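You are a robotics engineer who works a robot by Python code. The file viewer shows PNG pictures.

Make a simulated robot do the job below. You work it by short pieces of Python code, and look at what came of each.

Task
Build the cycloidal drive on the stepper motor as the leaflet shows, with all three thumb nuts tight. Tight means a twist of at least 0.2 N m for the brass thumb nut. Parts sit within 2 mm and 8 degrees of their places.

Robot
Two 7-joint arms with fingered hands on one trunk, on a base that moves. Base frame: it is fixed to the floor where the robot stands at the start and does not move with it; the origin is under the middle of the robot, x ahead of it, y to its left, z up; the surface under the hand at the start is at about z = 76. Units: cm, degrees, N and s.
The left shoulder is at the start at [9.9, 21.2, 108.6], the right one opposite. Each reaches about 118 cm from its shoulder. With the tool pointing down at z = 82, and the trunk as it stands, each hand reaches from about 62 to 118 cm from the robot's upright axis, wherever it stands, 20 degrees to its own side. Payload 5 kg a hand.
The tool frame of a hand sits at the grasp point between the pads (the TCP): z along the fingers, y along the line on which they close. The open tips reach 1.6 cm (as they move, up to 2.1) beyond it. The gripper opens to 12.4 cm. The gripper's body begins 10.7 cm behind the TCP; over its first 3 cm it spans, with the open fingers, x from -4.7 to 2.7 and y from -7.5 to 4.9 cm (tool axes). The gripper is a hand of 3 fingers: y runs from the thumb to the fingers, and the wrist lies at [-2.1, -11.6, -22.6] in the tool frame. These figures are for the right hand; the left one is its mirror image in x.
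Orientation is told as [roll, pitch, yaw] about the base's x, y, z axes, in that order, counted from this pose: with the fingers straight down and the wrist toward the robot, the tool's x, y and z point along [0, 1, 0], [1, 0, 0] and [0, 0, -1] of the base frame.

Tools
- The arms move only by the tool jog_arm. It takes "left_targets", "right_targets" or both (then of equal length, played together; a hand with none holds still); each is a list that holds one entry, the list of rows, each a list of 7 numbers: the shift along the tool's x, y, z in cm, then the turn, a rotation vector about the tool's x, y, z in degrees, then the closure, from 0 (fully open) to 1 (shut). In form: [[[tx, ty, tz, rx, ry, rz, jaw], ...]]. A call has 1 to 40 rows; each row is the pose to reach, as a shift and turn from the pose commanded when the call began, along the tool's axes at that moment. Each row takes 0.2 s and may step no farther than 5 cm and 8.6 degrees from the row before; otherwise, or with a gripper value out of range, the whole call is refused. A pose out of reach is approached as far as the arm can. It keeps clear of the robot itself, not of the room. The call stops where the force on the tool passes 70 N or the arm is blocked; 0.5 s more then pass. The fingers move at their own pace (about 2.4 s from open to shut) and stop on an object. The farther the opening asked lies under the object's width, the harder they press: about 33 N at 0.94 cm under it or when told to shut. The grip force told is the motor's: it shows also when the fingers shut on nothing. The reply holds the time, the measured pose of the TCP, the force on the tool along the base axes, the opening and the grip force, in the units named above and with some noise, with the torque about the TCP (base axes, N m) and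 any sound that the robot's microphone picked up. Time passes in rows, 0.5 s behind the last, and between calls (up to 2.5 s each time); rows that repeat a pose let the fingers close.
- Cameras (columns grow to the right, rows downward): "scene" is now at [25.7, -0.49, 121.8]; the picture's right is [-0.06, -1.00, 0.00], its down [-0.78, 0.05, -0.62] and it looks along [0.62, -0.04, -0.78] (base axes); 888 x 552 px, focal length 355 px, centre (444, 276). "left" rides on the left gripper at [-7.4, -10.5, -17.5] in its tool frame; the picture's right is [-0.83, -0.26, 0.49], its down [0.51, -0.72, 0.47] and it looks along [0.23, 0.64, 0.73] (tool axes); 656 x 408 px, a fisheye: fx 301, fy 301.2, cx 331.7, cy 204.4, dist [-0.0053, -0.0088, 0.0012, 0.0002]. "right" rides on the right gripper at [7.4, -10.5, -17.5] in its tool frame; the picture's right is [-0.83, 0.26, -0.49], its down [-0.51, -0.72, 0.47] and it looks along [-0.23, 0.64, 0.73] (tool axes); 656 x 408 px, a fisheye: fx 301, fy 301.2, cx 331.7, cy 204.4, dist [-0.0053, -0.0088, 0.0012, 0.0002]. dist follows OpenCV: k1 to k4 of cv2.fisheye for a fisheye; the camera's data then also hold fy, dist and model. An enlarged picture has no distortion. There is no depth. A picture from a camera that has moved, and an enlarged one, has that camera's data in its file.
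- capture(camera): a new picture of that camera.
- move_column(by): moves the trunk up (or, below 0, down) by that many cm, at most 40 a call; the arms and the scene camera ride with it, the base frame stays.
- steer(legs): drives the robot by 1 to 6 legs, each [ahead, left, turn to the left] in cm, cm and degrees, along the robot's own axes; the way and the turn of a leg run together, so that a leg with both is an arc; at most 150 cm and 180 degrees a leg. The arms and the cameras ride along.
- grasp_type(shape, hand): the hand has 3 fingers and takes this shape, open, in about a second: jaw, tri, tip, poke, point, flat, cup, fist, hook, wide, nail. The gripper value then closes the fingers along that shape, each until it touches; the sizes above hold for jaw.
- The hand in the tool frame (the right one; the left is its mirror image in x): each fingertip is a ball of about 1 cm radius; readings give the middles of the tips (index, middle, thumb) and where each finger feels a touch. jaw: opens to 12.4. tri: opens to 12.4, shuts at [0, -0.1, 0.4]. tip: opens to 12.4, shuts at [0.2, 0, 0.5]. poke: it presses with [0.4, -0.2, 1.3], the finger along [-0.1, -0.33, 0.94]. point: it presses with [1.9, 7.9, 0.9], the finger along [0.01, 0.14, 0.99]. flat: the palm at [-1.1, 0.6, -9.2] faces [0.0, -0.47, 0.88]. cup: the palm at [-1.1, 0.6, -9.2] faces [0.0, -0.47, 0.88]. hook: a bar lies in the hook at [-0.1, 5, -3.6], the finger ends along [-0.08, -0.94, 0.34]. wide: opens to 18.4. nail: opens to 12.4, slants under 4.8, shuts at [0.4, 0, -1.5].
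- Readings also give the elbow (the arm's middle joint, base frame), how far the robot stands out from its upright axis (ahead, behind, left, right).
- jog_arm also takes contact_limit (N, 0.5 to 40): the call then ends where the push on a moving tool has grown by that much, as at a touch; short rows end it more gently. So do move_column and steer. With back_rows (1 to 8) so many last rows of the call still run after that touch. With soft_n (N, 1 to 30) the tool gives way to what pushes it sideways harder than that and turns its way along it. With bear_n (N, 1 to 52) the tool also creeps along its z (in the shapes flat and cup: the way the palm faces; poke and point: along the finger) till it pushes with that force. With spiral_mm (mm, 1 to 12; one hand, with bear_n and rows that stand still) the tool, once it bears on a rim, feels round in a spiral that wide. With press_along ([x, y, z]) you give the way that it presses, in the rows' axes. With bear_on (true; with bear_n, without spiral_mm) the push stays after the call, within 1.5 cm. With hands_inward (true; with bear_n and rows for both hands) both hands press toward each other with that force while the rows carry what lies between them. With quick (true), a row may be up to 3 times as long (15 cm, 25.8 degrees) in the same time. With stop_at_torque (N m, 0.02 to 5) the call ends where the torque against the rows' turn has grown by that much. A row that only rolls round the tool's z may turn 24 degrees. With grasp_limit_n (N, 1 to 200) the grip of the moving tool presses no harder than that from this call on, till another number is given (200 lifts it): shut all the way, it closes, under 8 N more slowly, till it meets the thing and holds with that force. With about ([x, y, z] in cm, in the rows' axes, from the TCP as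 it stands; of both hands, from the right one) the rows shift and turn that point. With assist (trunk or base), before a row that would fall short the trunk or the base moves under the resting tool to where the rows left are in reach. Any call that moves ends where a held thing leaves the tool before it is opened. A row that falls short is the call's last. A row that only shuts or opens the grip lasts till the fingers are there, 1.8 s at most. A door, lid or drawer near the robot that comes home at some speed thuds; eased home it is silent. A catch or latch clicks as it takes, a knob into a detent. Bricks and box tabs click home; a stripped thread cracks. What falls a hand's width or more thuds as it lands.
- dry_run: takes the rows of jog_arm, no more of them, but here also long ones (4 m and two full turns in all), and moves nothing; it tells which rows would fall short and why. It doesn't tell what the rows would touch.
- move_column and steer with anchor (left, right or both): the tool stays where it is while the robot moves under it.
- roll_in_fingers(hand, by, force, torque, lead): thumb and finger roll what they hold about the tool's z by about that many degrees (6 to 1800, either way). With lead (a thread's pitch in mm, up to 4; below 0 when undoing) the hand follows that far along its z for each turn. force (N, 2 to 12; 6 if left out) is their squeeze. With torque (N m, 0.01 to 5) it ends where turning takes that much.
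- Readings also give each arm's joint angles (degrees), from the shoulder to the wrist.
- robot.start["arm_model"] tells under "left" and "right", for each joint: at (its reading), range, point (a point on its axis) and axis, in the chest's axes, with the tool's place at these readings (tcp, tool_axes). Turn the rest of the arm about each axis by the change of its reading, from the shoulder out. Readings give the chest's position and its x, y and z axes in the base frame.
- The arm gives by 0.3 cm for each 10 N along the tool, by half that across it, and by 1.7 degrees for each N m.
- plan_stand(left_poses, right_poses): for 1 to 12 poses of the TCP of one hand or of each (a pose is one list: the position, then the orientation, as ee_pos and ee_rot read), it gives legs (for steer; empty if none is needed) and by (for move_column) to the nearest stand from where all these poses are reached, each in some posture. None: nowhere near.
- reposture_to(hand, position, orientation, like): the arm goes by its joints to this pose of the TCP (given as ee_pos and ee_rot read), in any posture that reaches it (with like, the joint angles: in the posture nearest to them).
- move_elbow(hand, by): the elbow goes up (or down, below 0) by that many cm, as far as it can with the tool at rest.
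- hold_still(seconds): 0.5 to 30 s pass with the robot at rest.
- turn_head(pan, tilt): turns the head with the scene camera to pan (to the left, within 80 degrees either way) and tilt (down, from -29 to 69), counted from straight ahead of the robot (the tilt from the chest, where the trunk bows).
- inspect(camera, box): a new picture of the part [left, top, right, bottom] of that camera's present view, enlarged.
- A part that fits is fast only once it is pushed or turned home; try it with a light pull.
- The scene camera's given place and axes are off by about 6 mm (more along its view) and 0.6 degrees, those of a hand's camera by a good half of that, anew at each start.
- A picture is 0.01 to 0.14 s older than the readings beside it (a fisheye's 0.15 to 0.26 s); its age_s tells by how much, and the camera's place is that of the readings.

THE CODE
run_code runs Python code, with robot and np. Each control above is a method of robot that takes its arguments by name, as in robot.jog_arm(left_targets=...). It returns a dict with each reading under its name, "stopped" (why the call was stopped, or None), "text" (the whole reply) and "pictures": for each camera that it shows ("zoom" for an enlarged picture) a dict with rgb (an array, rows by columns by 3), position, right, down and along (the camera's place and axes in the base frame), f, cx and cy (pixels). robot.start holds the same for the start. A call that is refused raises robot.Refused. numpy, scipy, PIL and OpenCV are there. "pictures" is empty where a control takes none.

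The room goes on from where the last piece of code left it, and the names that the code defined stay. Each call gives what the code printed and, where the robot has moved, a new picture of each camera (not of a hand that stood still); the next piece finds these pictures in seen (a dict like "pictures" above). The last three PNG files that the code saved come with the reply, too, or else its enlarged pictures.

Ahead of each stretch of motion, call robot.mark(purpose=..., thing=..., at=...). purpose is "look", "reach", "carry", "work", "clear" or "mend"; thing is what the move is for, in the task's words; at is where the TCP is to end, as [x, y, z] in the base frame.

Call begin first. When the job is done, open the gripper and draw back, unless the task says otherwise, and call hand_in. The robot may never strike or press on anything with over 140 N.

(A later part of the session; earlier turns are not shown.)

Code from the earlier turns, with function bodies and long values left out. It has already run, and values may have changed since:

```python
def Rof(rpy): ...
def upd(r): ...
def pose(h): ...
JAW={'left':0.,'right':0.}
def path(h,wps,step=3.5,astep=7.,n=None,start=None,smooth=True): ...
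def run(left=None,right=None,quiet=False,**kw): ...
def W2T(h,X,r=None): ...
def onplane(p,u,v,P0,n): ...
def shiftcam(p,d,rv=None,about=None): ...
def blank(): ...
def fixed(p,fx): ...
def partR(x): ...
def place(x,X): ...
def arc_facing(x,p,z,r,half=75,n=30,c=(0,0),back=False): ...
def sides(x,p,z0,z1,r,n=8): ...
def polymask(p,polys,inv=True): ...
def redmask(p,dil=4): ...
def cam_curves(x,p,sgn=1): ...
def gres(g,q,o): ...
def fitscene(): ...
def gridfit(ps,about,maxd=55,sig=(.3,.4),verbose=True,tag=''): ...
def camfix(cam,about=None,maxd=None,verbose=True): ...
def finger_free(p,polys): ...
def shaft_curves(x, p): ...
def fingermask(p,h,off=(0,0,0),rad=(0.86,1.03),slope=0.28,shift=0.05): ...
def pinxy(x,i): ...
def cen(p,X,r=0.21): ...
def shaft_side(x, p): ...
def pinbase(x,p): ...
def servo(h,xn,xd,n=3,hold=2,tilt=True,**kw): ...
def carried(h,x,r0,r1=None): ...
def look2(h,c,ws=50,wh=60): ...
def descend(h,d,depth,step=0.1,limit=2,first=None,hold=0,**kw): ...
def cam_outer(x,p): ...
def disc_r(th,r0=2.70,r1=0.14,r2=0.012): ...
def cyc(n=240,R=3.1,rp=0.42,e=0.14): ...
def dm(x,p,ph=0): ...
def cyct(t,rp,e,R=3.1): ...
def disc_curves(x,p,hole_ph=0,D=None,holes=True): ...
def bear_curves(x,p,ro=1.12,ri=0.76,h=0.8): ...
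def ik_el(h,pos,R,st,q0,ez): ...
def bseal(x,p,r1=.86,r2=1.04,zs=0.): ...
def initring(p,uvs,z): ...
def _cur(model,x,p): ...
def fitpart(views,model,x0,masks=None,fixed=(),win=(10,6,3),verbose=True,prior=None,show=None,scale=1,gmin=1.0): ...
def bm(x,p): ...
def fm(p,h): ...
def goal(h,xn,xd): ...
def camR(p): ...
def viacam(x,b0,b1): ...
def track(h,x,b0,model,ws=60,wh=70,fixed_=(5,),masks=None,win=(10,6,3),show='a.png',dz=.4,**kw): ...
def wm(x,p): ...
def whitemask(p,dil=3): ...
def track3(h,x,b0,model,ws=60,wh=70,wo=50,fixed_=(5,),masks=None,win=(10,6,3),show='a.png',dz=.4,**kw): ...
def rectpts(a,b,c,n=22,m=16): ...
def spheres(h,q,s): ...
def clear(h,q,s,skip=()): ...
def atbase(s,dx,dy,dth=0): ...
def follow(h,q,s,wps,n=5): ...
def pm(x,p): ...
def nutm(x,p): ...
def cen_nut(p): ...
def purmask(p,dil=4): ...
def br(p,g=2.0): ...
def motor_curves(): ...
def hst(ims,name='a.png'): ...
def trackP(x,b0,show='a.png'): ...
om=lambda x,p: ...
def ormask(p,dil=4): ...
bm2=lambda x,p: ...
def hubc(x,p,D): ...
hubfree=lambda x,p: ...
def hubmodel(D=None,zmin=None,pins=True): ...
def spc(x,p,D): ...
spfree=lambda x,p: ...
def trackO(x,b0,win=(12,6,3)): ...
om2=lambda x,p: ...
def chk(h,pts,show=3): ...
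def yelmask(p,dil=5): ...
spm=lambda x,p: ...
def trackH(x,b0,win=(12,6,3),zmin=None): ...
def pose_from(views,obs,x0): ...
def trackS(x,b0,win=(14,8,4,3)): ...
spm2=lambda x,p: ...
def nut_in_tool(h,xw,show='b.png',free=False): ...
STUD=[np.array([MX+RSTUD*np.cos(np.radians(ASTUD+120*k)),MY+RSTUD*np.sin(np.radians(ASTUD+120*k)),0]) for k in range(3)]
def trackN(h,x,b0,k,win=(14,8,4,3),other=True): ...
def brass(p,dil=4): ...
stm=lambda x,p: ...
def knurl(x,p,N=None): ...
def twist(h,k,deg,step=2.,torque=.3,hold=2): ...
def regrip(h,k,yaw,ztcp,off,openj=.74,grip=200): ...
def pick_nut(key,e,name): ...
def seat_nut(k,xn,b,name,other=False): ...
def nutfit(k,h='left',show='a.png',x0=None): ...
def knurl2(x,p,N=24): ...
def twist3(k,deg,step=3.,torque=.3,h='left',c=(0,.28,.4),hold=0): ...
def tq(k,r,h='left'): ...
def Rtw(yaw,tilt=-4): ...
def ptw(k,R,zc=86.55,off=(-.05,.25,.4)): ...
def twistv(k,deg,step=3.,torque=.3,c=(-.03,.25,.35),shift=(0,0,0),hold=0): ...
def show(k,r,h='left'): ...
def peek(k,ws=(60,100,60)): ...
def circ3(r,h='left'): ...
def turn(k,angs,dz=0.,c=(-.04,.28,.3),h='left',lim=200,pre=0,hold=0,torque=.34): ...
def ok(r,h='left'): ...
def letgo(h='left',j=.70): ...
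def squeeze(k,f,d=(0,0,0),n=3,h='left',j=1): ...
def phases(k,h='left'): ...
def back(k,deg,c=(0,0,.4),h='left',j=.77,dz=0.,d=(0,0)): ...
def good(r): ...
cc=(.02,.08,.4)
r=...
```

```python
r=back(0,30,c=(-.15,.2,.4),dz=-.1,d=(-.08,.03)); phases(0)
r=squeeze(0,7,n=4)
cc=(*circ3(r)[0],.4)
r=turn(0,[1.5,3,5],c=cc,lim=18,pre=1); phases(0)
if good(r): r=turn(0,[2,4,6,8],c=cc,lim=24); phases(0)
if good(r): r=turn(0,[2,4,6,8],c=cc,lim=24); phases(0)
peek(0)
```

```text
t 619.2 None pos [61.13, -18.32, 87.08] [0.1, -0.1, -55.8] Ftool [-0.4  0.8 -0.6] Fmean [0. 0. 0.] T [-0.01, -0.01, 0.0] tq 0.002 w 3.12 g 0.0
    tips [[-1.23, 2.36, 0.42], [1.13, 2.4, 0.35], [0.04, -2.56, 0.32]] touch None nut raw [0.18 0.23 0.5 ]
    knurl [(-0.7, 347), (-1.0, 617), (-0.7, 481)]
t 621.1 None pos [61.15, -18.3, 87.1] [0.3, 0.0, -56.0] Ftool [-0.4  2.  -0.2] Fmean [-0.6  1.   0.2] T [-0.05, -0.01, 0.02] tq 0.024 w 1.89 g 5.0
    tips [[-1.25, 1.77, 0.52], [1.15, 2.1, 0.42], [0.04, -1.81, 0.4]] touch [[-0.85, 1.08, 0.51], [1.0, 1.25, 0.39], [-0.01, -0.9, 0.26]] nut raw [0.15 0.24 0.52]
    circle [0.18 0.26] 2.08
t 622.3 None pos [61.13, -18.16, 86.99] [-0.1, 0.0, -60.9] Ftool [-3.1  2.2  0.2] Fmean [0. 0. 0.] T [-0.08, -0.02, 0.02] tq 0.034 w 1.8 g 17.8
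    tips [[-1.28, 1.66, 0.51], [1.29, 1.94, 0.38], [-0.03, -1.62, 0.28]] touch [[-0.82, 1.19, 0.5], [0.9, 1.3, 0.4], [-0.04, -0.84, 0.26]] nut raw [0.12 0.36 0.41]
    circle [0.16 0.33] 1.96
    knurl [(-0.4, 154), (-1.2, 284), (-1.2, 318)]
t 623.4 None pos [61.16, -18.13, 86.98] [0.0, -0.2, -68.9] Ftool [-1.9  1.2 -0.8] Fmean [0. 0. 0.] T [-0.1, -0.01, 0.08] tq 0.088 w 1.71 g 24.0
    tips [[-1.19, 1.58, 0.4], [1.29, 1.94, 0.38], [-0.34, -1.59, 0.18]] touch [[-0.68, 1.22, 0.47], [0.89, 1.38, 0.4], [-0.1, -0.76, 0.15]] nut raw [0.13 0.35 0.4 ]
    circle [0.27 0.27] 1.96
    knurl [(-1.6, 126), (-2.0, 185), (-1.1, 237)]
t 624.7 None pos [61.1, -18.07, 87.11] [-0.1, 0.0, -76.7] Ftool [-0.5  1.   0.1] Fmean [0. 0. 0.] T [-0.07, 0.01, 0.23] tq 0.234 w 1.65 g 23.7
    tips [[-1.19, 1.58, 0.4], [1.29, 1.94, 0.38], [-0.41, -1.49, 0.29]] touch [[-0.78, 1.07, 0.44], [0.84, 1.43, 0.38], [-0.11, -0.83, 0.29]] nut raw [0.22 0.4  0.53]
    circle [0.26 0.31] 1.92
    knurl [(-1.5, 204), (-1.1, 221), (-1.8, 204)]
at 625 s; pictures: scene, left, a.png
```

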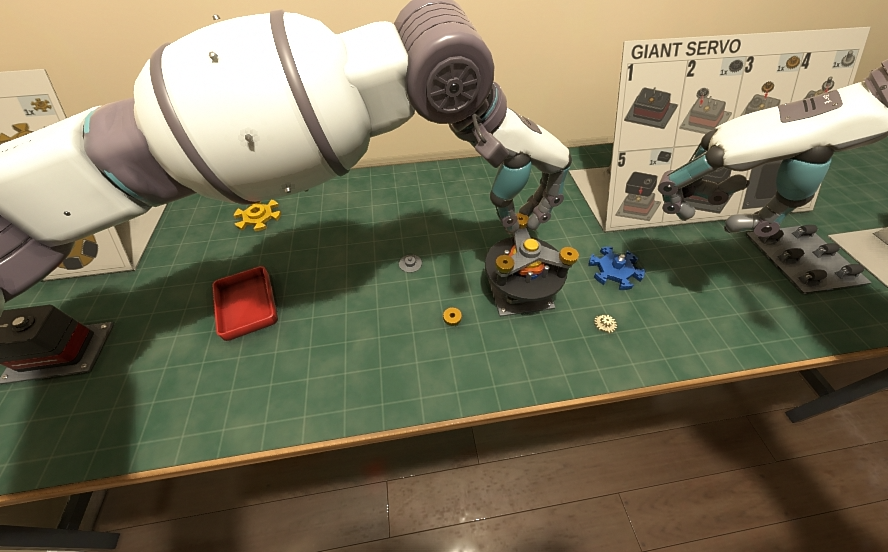

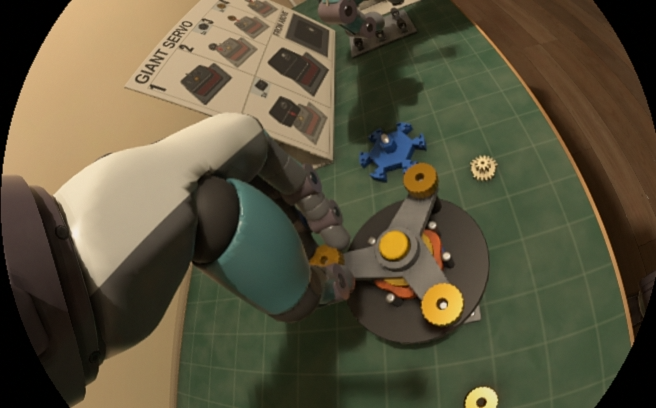

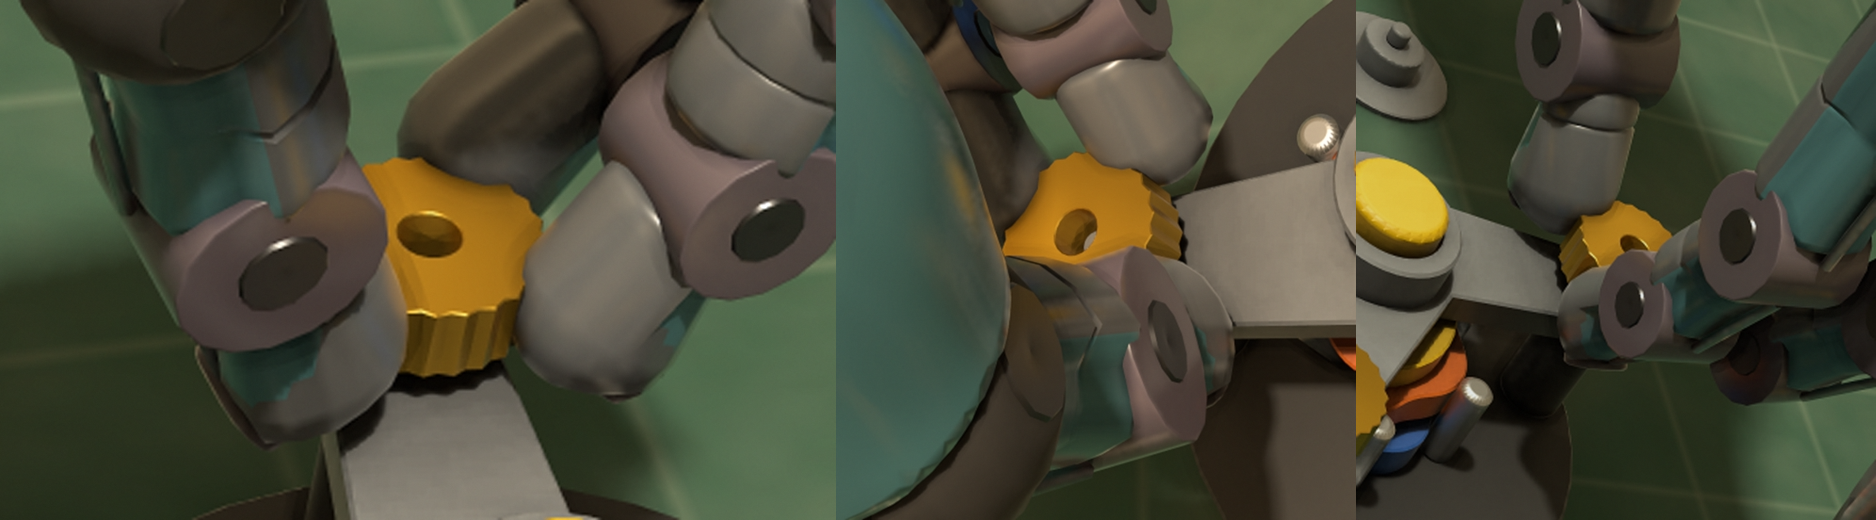

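```python
r=turn(0,[1.7,3.4,5],c=(.24,.33,.4),lim=24,torque=.12); phases(0)
peek(0)
```

```text
t 625.5 None pos [61.09, -18.08, 87.09] [-0.1, -0.1, -81.5] Ftool [-2.4  0.1 -0.4] Fmean [0. 0. 0.] T [-0.06, -0.01, 0.19] tq 0.2 w 1.71 g 24.2
    tips [[-1.19, 1.58, 0.4], [1.29, 1.94, 0.38], [-0.18, -1.56, 0.1]] touch [[-0.74, 1.07, 0.53], [0.85, 1.44, 0.33], [0.02, -0.93, 0.19]] nut raw [0.27 0.37 0.51]
    circle [0.26 0.31] 1.92
    knurl [(6.7, 270), (-6.5, 179), (-7.1, 146)]
at 625 s; pictures: scene, left, a.png
```

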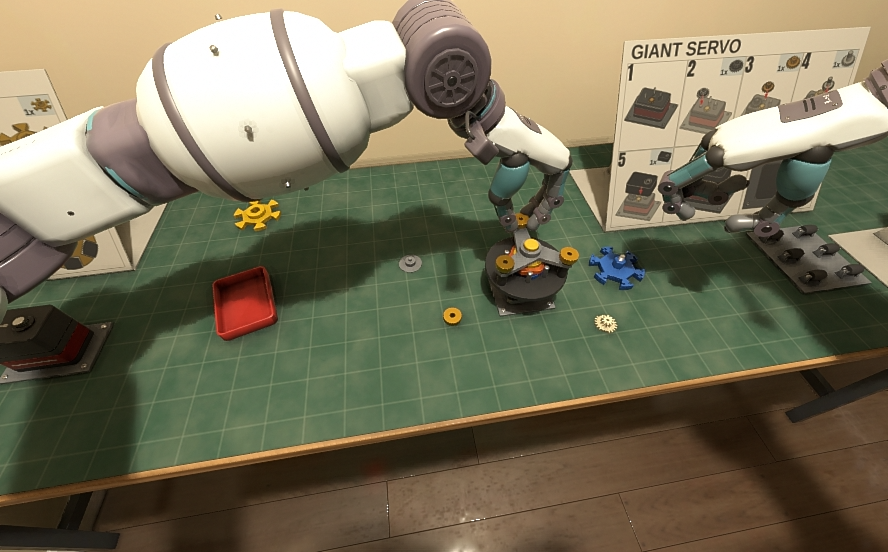

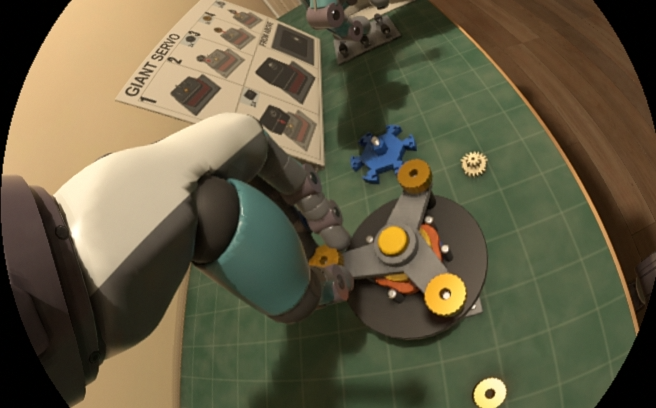

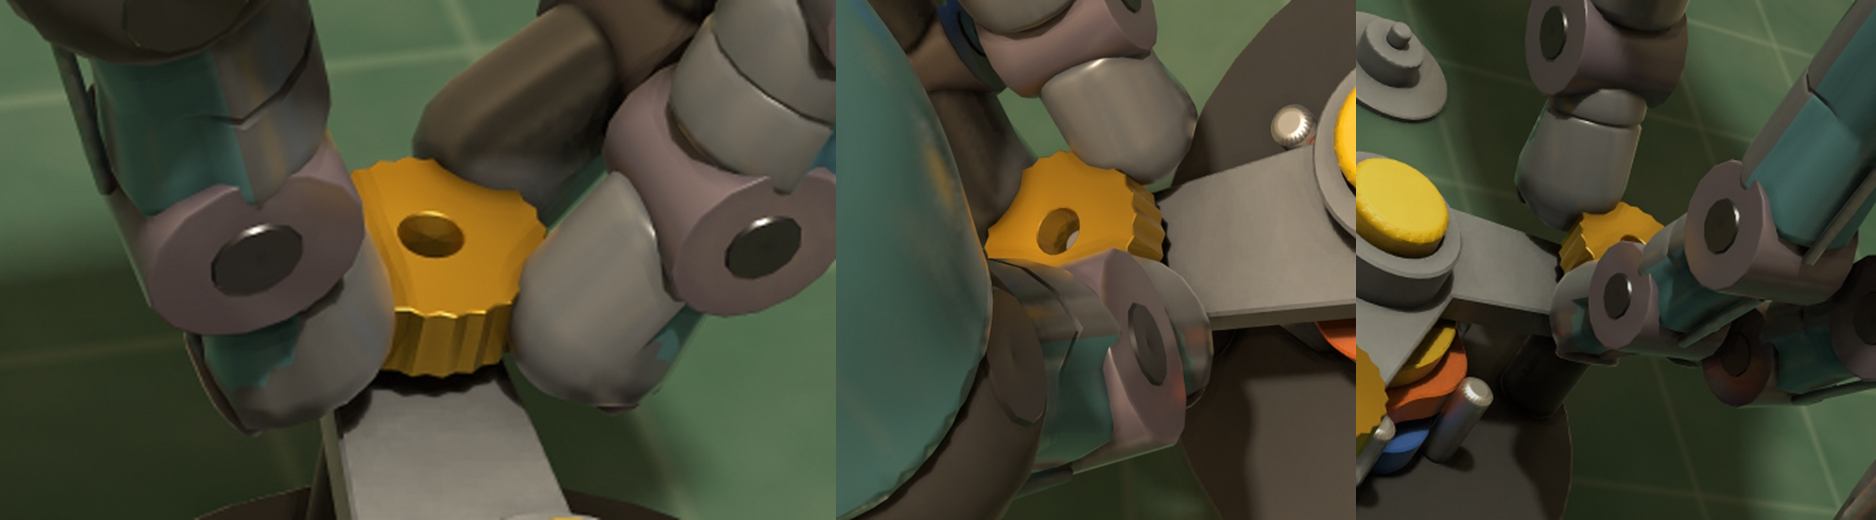

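```python
r=back(0,27,c=(.15,.23,.4),dz=.06,d=(.25,.0)); phases(0)
r=squeeze(0,7,n=4)
cc=(*circ3(r)[0],.4)
r=turn(0,[2,4.5,7],c=cc,lim=19,pre=1); phases(0)
if good(r): r=turn(0,[3,6,9,11],c=cc,lim=24); phases(0)
if good(r) and tq(0,r)<.29: r=turn(0,[3,6,9,11],c=cc,lim=24,torque=.15); phases(0)
peek(0)
```

```text
t 627.8 None pos [61.46, -18.29, 87.03] [-0.3, 0.3, -54.8] Ftool [ 0.9 -1.6 -0.2] Fmean [0. 0. 0.] T [-0.02, 0.0, -0.03] tq -0.029 w 2.76 g 0.1
    tips [[-1.28, 2.34, 0.53], [1.2, 2.4, 0.45], [0.0, -2.56, 0.44]] touch None nut raw [-0.11  0.07  0.45]
    knurl [(6.0, 382), (5.9, 600), (6.1, 466)]
t 629.6 None pos [61.46, -18.31, 87.04] [-0.2, 0.2, -55.1] Ftool [ 0.5  2.4 -0.6] Fmean [-0.1  1.7 -0. ] T [-0.04, 0.02, 0.02] tq 0.017 w 1.45 g 6.7
    tips [[-1.26, 1.73, 0.52], [1.16, 1.65, 0.45], [-0.07, -1.87, 0.34]] touch [[-0.87, 1.1, 0.63], [0.73, 1.01, 0.44], [-0.11, -0.99, 0.32]] nut raw [-0.1   0.06  0.46]
    circle [-0.1   0.12] 1.99
t 630.7 None pos [61.42, -18.36, 87.01] [0.1, 0.0, -61.8] Ftool [2.6 0.5 0.2] Fmean [0. 0. 0.] T [-0.05, -0.01, 0.06] tq 0.059 w 1.45 g 19.0
    tips [[-1.35, 1.61, 0.51], [1.33, 1.51, 0.57], [-0.13, -1.79, 0.34]] touch [[-0.89, 1.09, 0.51], [0.83, 0.94, 0.48], [-0.04, -0.96, 0.24]] nut raw [-0.03  0.04  0.43]
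    circle [-0.06  0.15] 1.94
    knurl [(6.6, 169), (6.0, 296), (6.1, 251)]
t 631.9 None pos [61.6, -18.25, 86.96] [0.0, -0.1, -72.7] Ftool [ 1.8 -2.2 -0.8] Fmean [0. 0. 0.] T [0.0, -0.02, 0.18] tq 0.183 w 1.35 g 24.0
    tips [[-1.16, 1.79, 0.47], [1.41, 1.28, 0.44], [-0.43, -1.83, 0.32]] touch [[-0.86, 1.22, 0.52], [0.8, 1.03, 0.34], [-0.24, -0.91, 0.24]] nut raw [-0.23  0.1   0.38]
    circle [-0.16  0.11] 1.96
    knurl [(5.1, 204), (5.4, 222), (5.8, 266)]
t 633.0 None pos [61.74, -18.13, 87.17] [0.0, -0.3, -83.5] Ftool [ 4.5 -1.8  0.1] Fmean [0. 0. 0.] T [-0.04, 0.0, 0.18] tq 0.175 w 1.32 g 23.6
    tips [[-1.32, 1.86, 0.58], [1.32, 1.23, 0.37], [0.03, -1.69, 0.26]] touch [[-0.97, 1.25, 0.65], [0.65, 0.85, 0.45], [-0.04, -1.07, 0.31]] nut raw [-0.36  0.24  0.59]
    circle [-0.32  0.21] 1.93
    knurl [(1.2, 278), (1.7, 301), (2.1, 158)]
at 633 s; pictures: scene, left, a.png
```

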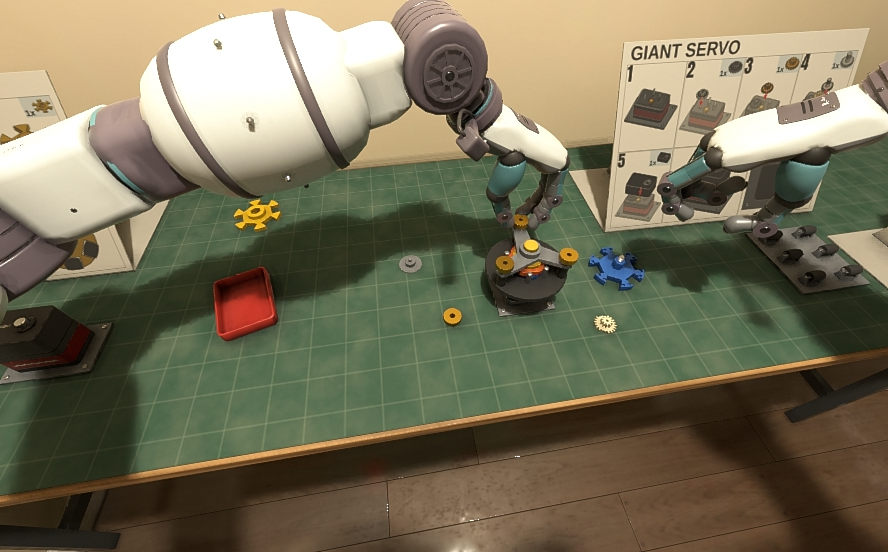

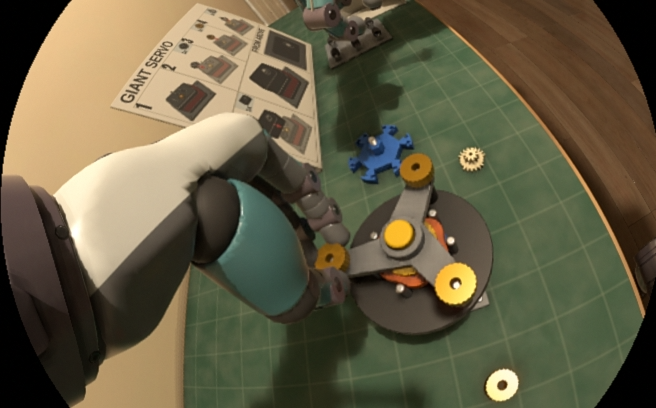

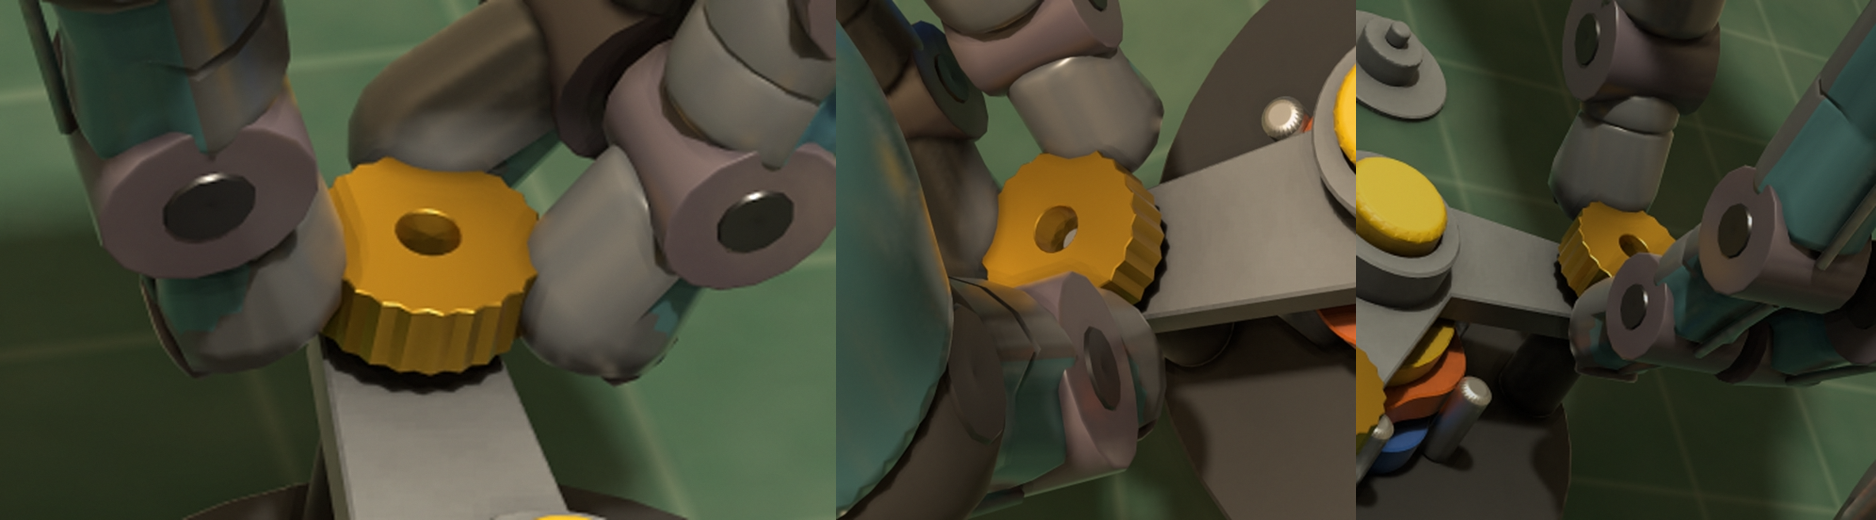

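```python
robot.mark(purpose='clear',thing='first thumb nut',at=[61.4,-18.2,89.5])
r=upd(robot.jog_arm(left_targets=[[[0,0,0,0,0,0,.74],[0,0,0,0,0,0,.72],[0,0,-.8,0,0,0,.70],[0,0,-1.8,0,0,0,.70],[0,0,-2.3,0,0,0,.70]]])); JAW['left']=.70; show(0,r)
x,vs=nutfit(0); print('nut2'); phases(2); print('nut1'); phases(1)
R2=Rof([0,0,-41]); tgt=STUD[2]+[0,0,87.03]-R2@np.array([0,.12,0])
pts=path('left',[(tgt+[1.0,.5,2.6],Rof([0,0,-47]),.70),(tgt+[0,0,1.7],R2,.70),(tgt,R2,.70)],step=1.6)
chk('left',pts)
for yw_ in (-160,-180,-195):
    print(yw_); chk('left',[(STUD[1]+[0,0,90],Rof([0,0,-120]),.7),(STUD[1]+[0,0,87],Rof([0,0,yw_]),.7)])
```

```text
t 635.8 None pos [61.46, -18.19, 89.34] [0.1, 0.2, -84.1] Ftool [-0.2 -0.1 -0.2] Fmean [0. 0. 0.] T [-0.03, -0.02, 0.0] tq 0.0 w 3.55 g 0.1
    tips [[-1.16, 2.82, 0.56], [1.16, 2.8, 0.53], [0.12, -2.89, 0.42]] touch None nut raw [-0.08  0.23  2.76]
fit [(61.407), (-18.413), (87.021), (0.0), (0.0), (0.0), (1.22), (0.348), (0.89)] n [109, 112, 93] med 0.85 sd [0. 0. 0.]
in tool [0.01 0.56 2.14] raw [-0.08  0.22  2.32] knurl [(2.6, 673), (2.7, 679), (2.3, 323)]
nut2
    knurl [(0.1, 744), (0.1, 682), (-0.2, 424)]
nut1
    knurl [(-4.3, 530), (-3.9, 338), (-4.1, 512)]
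0 [ 60.81 -18.52  89.37] [116.  20. -78. 109.  80. -64.   7.] 0.0 elbow [ 56.  36. 104.] (8.5, 'hand-motor')
3 [ 56.92 -20.51  89.52] [116.  17. -80. 117.  63. -72.  40.] 0.0 elbow [ 56.  34. 104.] (8.7, 'hand-motor')
6 [ 53.26 -22.37  88.71] [116.  11. -82. 121.  52. -86.  66.] 0.0 elbow [ 57.  29. 104.] (7.8, 'hand-motor')
8 [ 53.26 -22.37  87.03] [115.  11. -83. 121.  50. -85.  67.] 0.0 elbow [ 57.  29. 103.] (6.2, 'hand-motor')
min (6.2, 'hand-motor') 9
-160
0 [ 53.88 -13.46  90.  ] [111.  21. -72. 110. 102. -76. -34.] 0.0 elbow [ 55.  38. 101.] (9.2, 'hand-motor')
1 [ 53.88 -13.46  87.  ] [109.  12. -73.  98. 112. -96. -72.] 0.0 elbow [56. 30. 99.] (6.1, 'hand-motor')
min (6.1, 'hand-motor') 2
-180
0 [ 53.88 -13.46  90.  ] [111.  21. -72. 110. 102. -76. -34.] 0.0 elbow [ 55.  38. 101.] (9.2, 'hand-motor')
1 [ 53.88 -13.46  87.  ] [ 110.    8.  -74.   94.  114. -106.  -87.] 0.0 elbow [56. 26. 99.] (6.1, 'hand-motor')
min (6.1, 'hand-motor') 2
-195
0 [ 53.88 -13.46  90.  ] [111.  21. -72. 110. 102. -76. -34.] 0.0 elbow [ 55.  38. 101.] (9.2, 'hand-motor')
1 [ 53.88 -13.46  87.  ] [ 111.    5.  -75.   92.  114. -114.  -98.] 0.0 elbow [ 56.  24. 100.] (6.2, 'hand-motor')
min (6.2, 'hand-motor') 2
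at 636 s; pictures: scene, left, a.png
```

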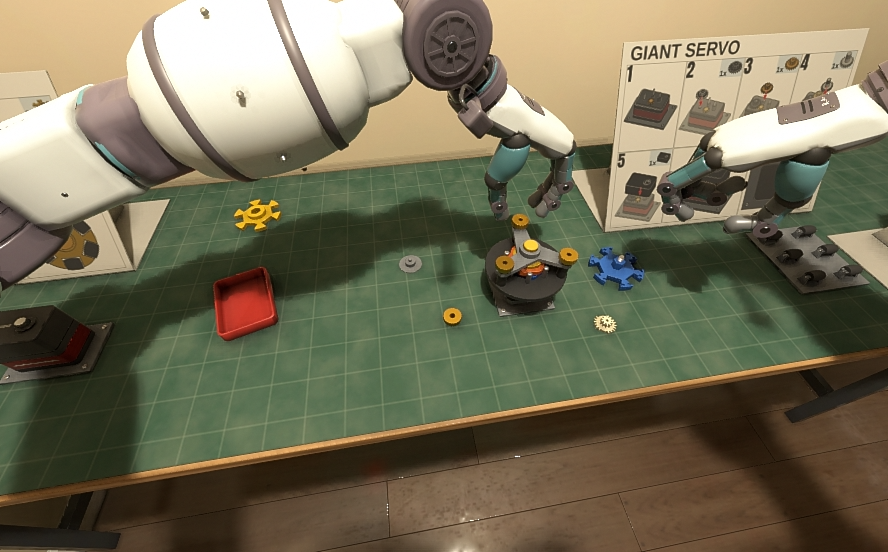

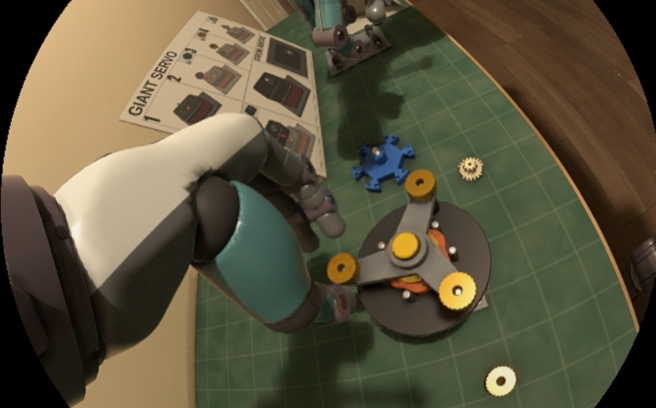

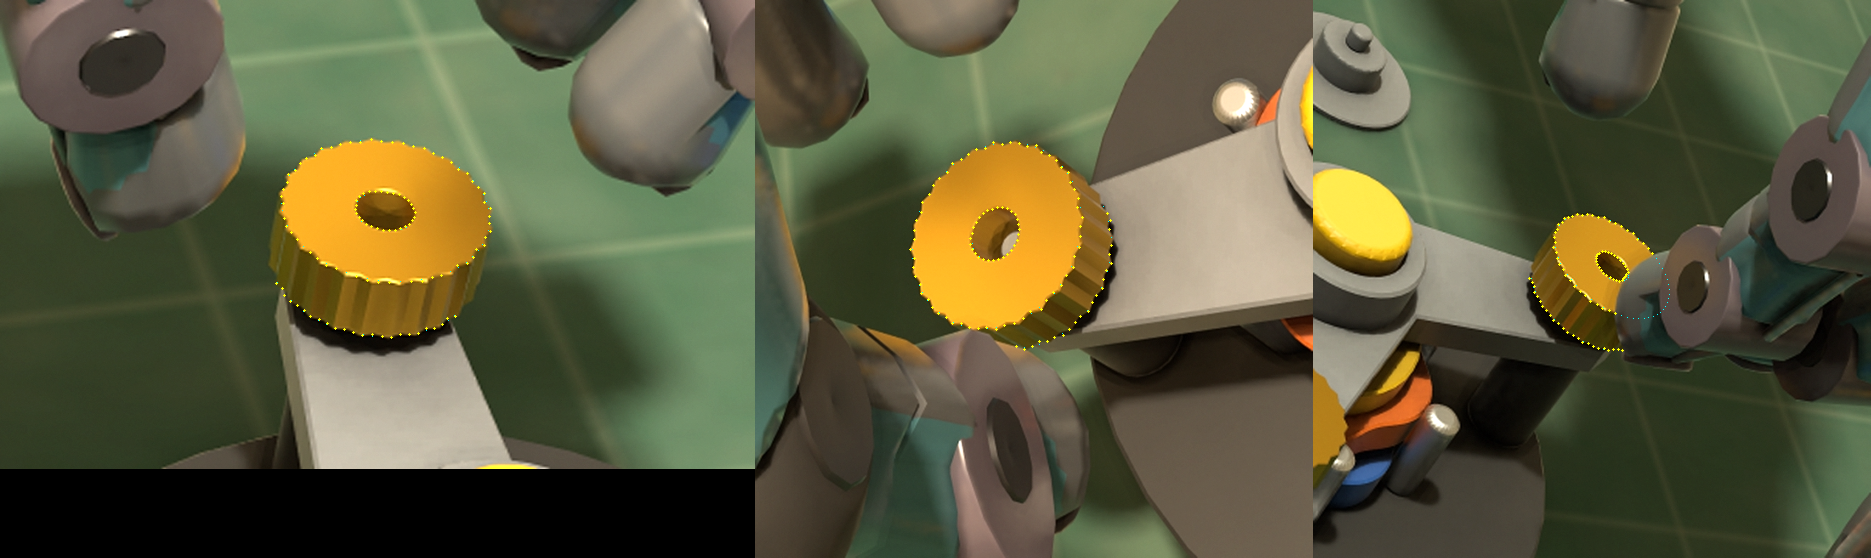

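```python
robot.mark(purpose='reach',thing='second thumb nut',at=[float(v) for v in tgt])
pts=path('left',[(tgt+[1.0,.5,2.6],Rof([0,0,-47]),.70),(tgt+[0,0,1.7],R2,.70),(tgt,R2,.70)],step=1.2)
r=run(left=pts[:-2],quiet=True); show(2,r)
e=W2T('left',STUD[2]+[0,0,86.6])[:2]-[0,.12]; print('err',e.round(2))
```

```text
t 638.1 None pos [53.18, -22.42, 88.38] [-0.4, 0.1, -40.8] Ftool [ 0.2  0.1 -0.6] Fmean [0. 0. 0.] T [-0.01, -0.02, 0.01] tq 0.01 w 3.55 g 0.1
    tips [[-1.16, 2.82, 0.56], [1.16, 2.8, 0.53], [-0.02, -2.96, 0.42]] touch None nut raw [0.1  0.15 1.8 ]
err [0.1  0.03]
at 638 s; pictures: scene, left
```

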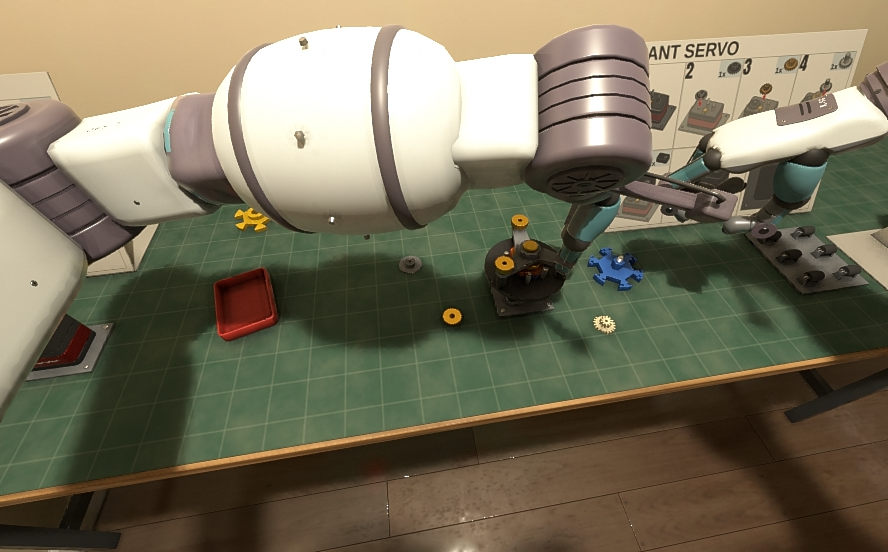

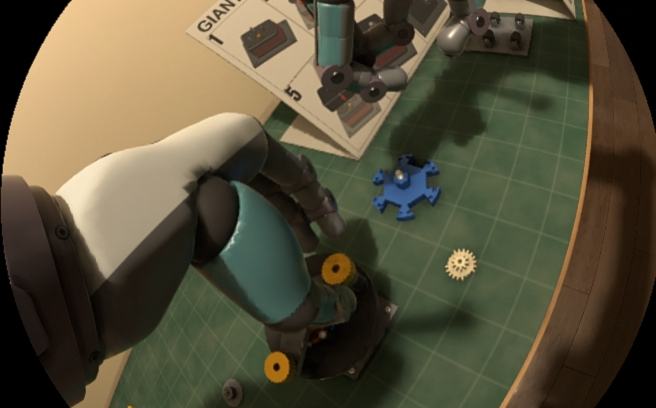

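```python
p,R=pose('left'); dz=p[2]-87.03
r=upd(robot.jog_arm(left_targets=[[[.04,0,dz*.55,0,0,0,.72],[.08,0,dz*.9,0,0,0,.74],[.08,0,dz,0,0,0,.77]]+[[.08,0,dz,0,0,0,1]]*4],grasp_limit_n=7)); JAW['left']=1
show(2,r); print(circ3(r))
try: phases(2)
except Exception as ex: print('ph',ex)
peek(2)
```

```text
t 640.3 None pos [53.28, -22.43, 87.13] [-0.5, 0.0, -41.0] Ftool [ 0.1  0.2 -0.1] Fmean [ 0.  -0.2 -0.4] T [-0.01, -0.02, -0.02] tq -0.02 w 1.79 g 5.4
    tips [[-1.21, 1.83, 0.5], [1.25, 1.74, 0.43], [-0.05, -2.0, 0.28]] touch [[-0.78, 1.22, 0.54], [0.82, 1.1, 0.48], [-0.15, -1.17, 0.26]] nut raw [0.03 0.06 0.55]
(array([-0.04,  0.09]), np.float64(2.093135327333142))
    knurl [(0.0, 0), (-0.4, 472), (-0.3, 486)]
at 640 s; pictures: scene, left, a.png
```

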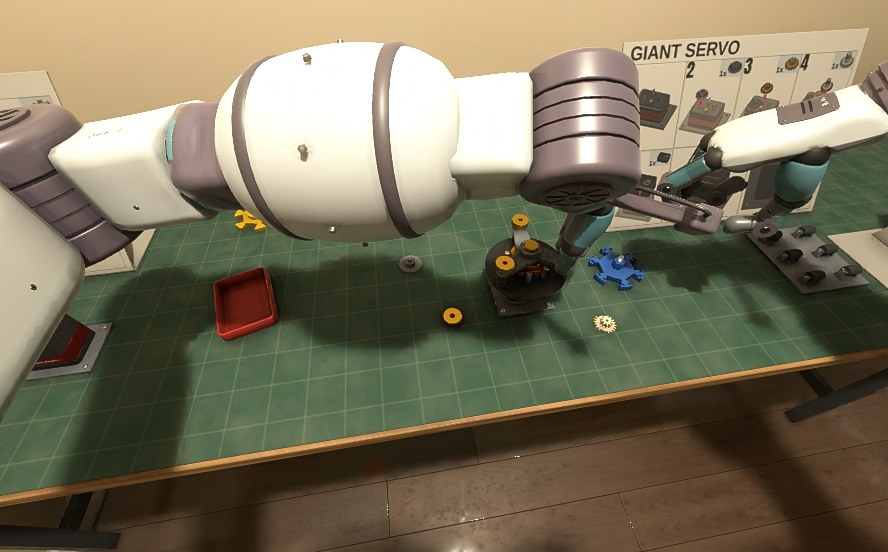

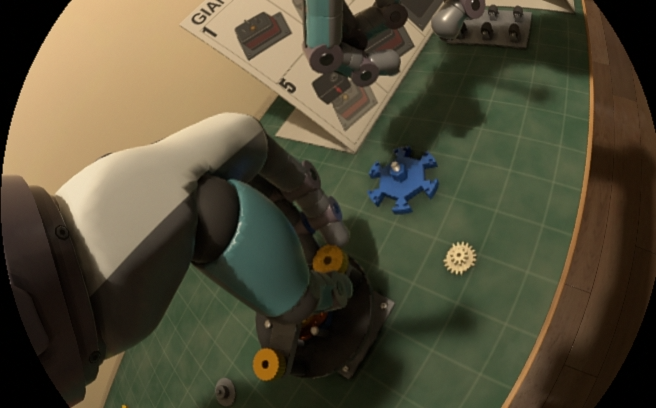

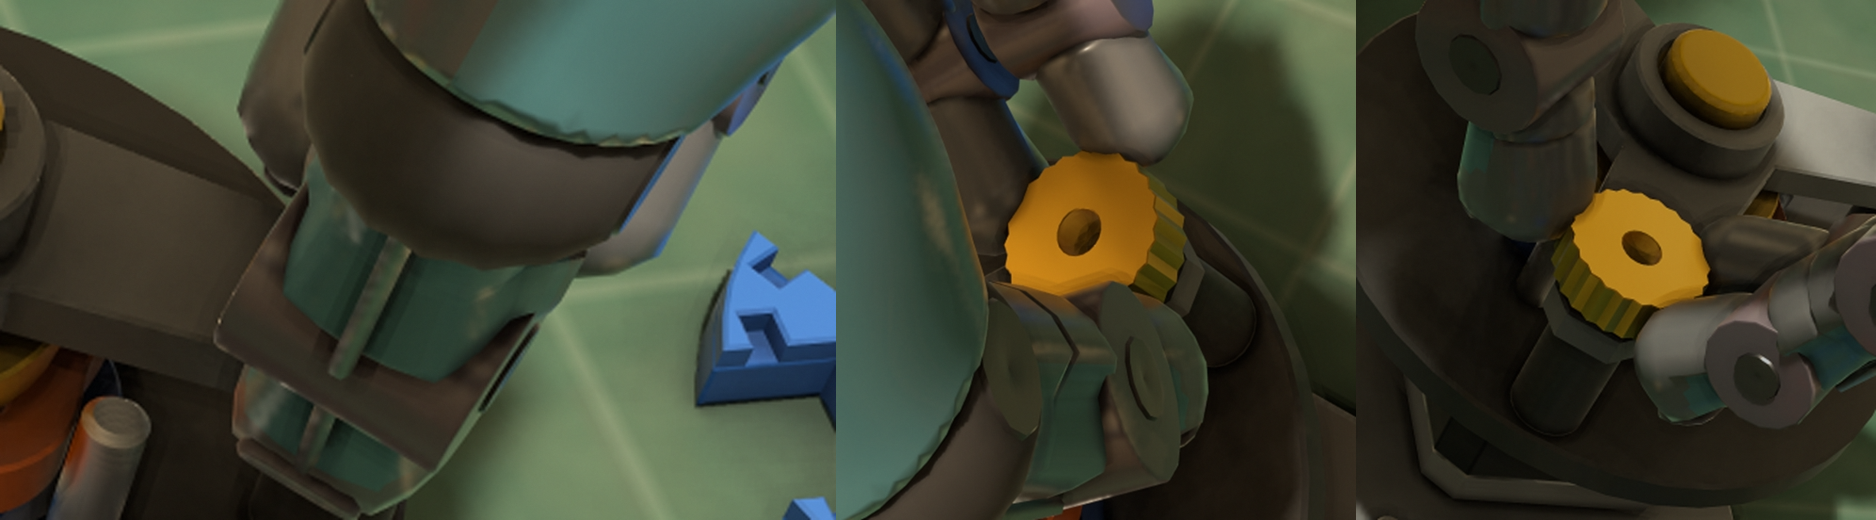

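```python
robot.mark(purpose='work',thing='second thumb nut: tighten',at=[53.3,-22.4,87.03])
cc=(0,.08,.4)
r=turn(2,[2,5,9,12],c=cc,lim=17,pre=1,dz=.08); phases(2)
if good(r): r=turn(2,[3,6.5,10,13],c=cc,lim=22); phases(2)
if good(r) and tq(2,r)<.29: r=turn(2,[3,6.5,10,13],c=cc,lim=23,torque=.25); phases(2)
peek(2)
```

```text
t 641.7 None pos [53.38, -22.28, 87.08] [0.1, 0.1, -52.7] Ftool [ 1.  -2.8 -0.4] Fmean [0. 0. 0.] T [0.03, 0.03, 0.06] tq 0.062 w 1.74 g 16.7
    tips [[-1.18, 1.69, 0.39], [1.31, 1.43, 0.32], [-0.2, -1.78, 0.37]] touch [[-0.81, 1.18, 0.43], [0.76, 0.96, 0.3], [-0.2, -1.05, 0.24]] nut raw [-0.13  0.12  0.5 ]
    circle [-0.08  0.13] 1.91
    knurl [(0.1, 58), (-0.4, 236), (-0.5, 427)]
t 642.8 None pos [53.42, -22.16, 86.94] [0.1, -0.1, -65.9] Ftool [-0.3 -4.7 -0.7] Fmean [0. 0. 0.] T [0.01, 0.01, 0.07] tq 0.079 w 1.63 g 22.1
    tips [[-1.18, 1.69, 0.39], [1.23, 1.46, 0.35], [-0.2, -1.78, 0.37]] touch [[-0.8, 1.22, 0.4], [0.75, 1.03, 0.45], [-0.11, -0.9, 0.32]] nut raw [-0.18  0.23  0.36]
    circle [-0.11  0.12] 1.9
    knurl [(5.9, 167), (6.3, 305), (5.8, 383)]
t 644.0 None pos [53.45, -22.15, 86.95] [-0.2, -0.1, -78.7] Ftool [ 0.4 -3.7 -0.7] Fmean [0. 0. 0.] T [0.0, -0.01, 0.15] tq 0.155 w 1.64 g 23.0
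    tips [[-1.28, 1.76, 0.47], [1.23, 1.46, 0.35], [-0.24, -1.71, 0.24]] touch [[-0.78, 1.12, 0.42], [0.85, 1.1, 0.38], [-0.25, -1.02, 0.3]] nut raw [-0.16  0.27  0.37]
    circle [-0.19  0.19] 1.91
    knurl [(-6.3, 178), (-6.3, 227), (-6.6, 160)]
at 644 s; pictures: scene, left, a.png
```

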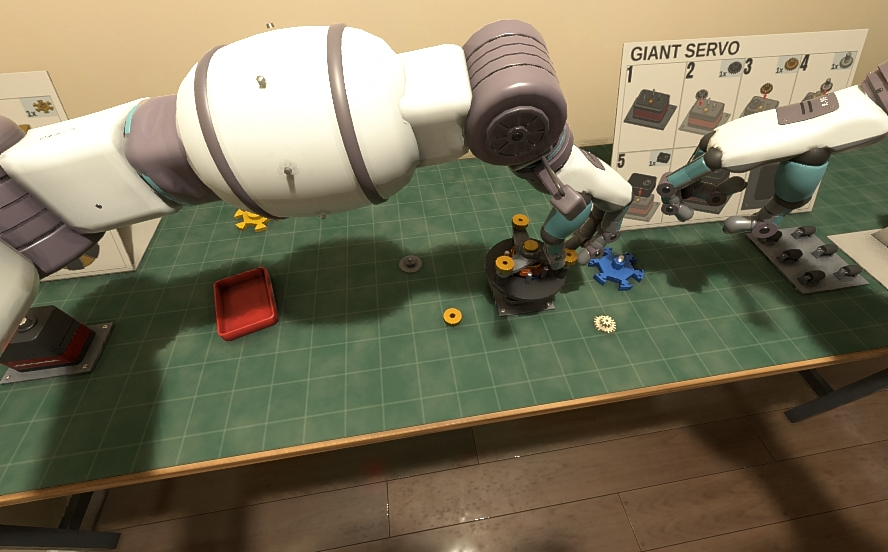

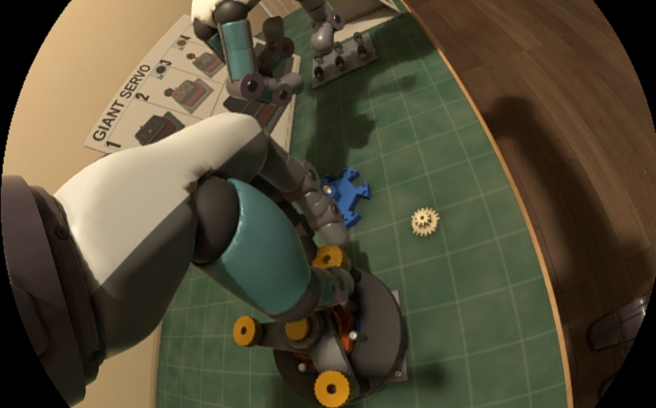

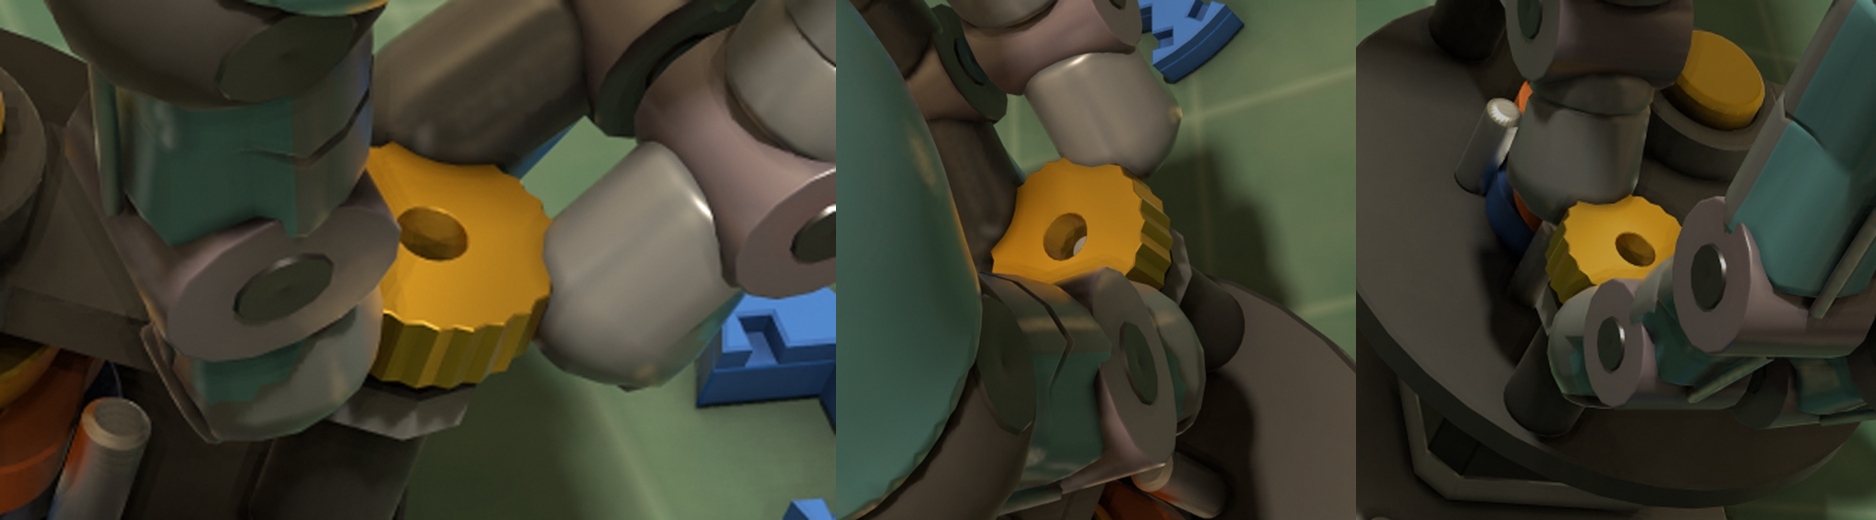

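```python
r=back(2,40,c=cc,dz=-.04); phases(2)
r=squeeze(2,7,n=4)
r=turn(2,[2,5,9,13,16],c=cc,lim=19,pre=1); phases(2)
if good(r): r=turn(2,[3,6,9,12],c=cc,lim=24,torque=.3); phases(2)
if good(r) and tq(2,r)<.29: r=turn(2,[3,6,9,12],c=cc,lim=25,torque=.2); phases(2)
peek(2)
```

```text
t 646.5 None pos [53.32, -22.43, 87.13] [-0.3, 0.1, -38.8] Ftool [ 0.9  0.5 -0.2] Fmean [0. 0. 0.] T [0.01, 0.04, 0.01] tq 0.01 w 2.84 g 0.0
    tips [[-1.28, 2.37, 0.43], [1.25, 2.41, 0.5], [0.05, -2.46, 0.41]] touch None nut raw [0.01 0.04 0.55]
    knurl [(0.0, 0), (-6.5, 696), (-6.3, 568)]
t 648.0 None pos [53.34, -22.44, 87.12] [-0.4, 0.1, -38.8] Ftool [-0.1  0.5  0. ] Fmean [ 0.2  0.3 -0.1] T [-0.02, 0.0, -0.01] tq -0.01 w 1.59 g 7.3
    tips [[-1.25, 1.76, 0.49], [1.17, 1.52, 0.58], [0.0, -1.99, 0.43]] touch [[-0.84, 1.08, 0.48], [0.67, 1.08, 0.49], [-0.1, -1.22, 0.38]] nut raw [0.   0.01 0.54]
    circle [-0.2   0.03] 2.03
t 649.5 None pos [53.32, -22.24, 87.11] [0.1, 0.0, -54.7] Ftool [ 5.2 -0.6 -2.6] Fmean [0. 0. 0.] T [-0.01, 0.01, 0.11] tq 0.101 w 1.28 g 19.2
    tips [[-1.24, 1.52, 0.42], [1.48, 0.88, 0.32], [-0.16, -1.42, 0.17]] touch [[-0.96, 1.19, 0.38], [0.98, 0.78, 0.29], [-0.22, -1.04, 0.17]] nut raw [-0.1   0.19  0.53]
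    circle [-0.1   0.27] 1.69
    knurl [(5.6, 1), (-6.5, 58), (6.8, 196)]
at 650 s; pictures: scene, left, a.png
```

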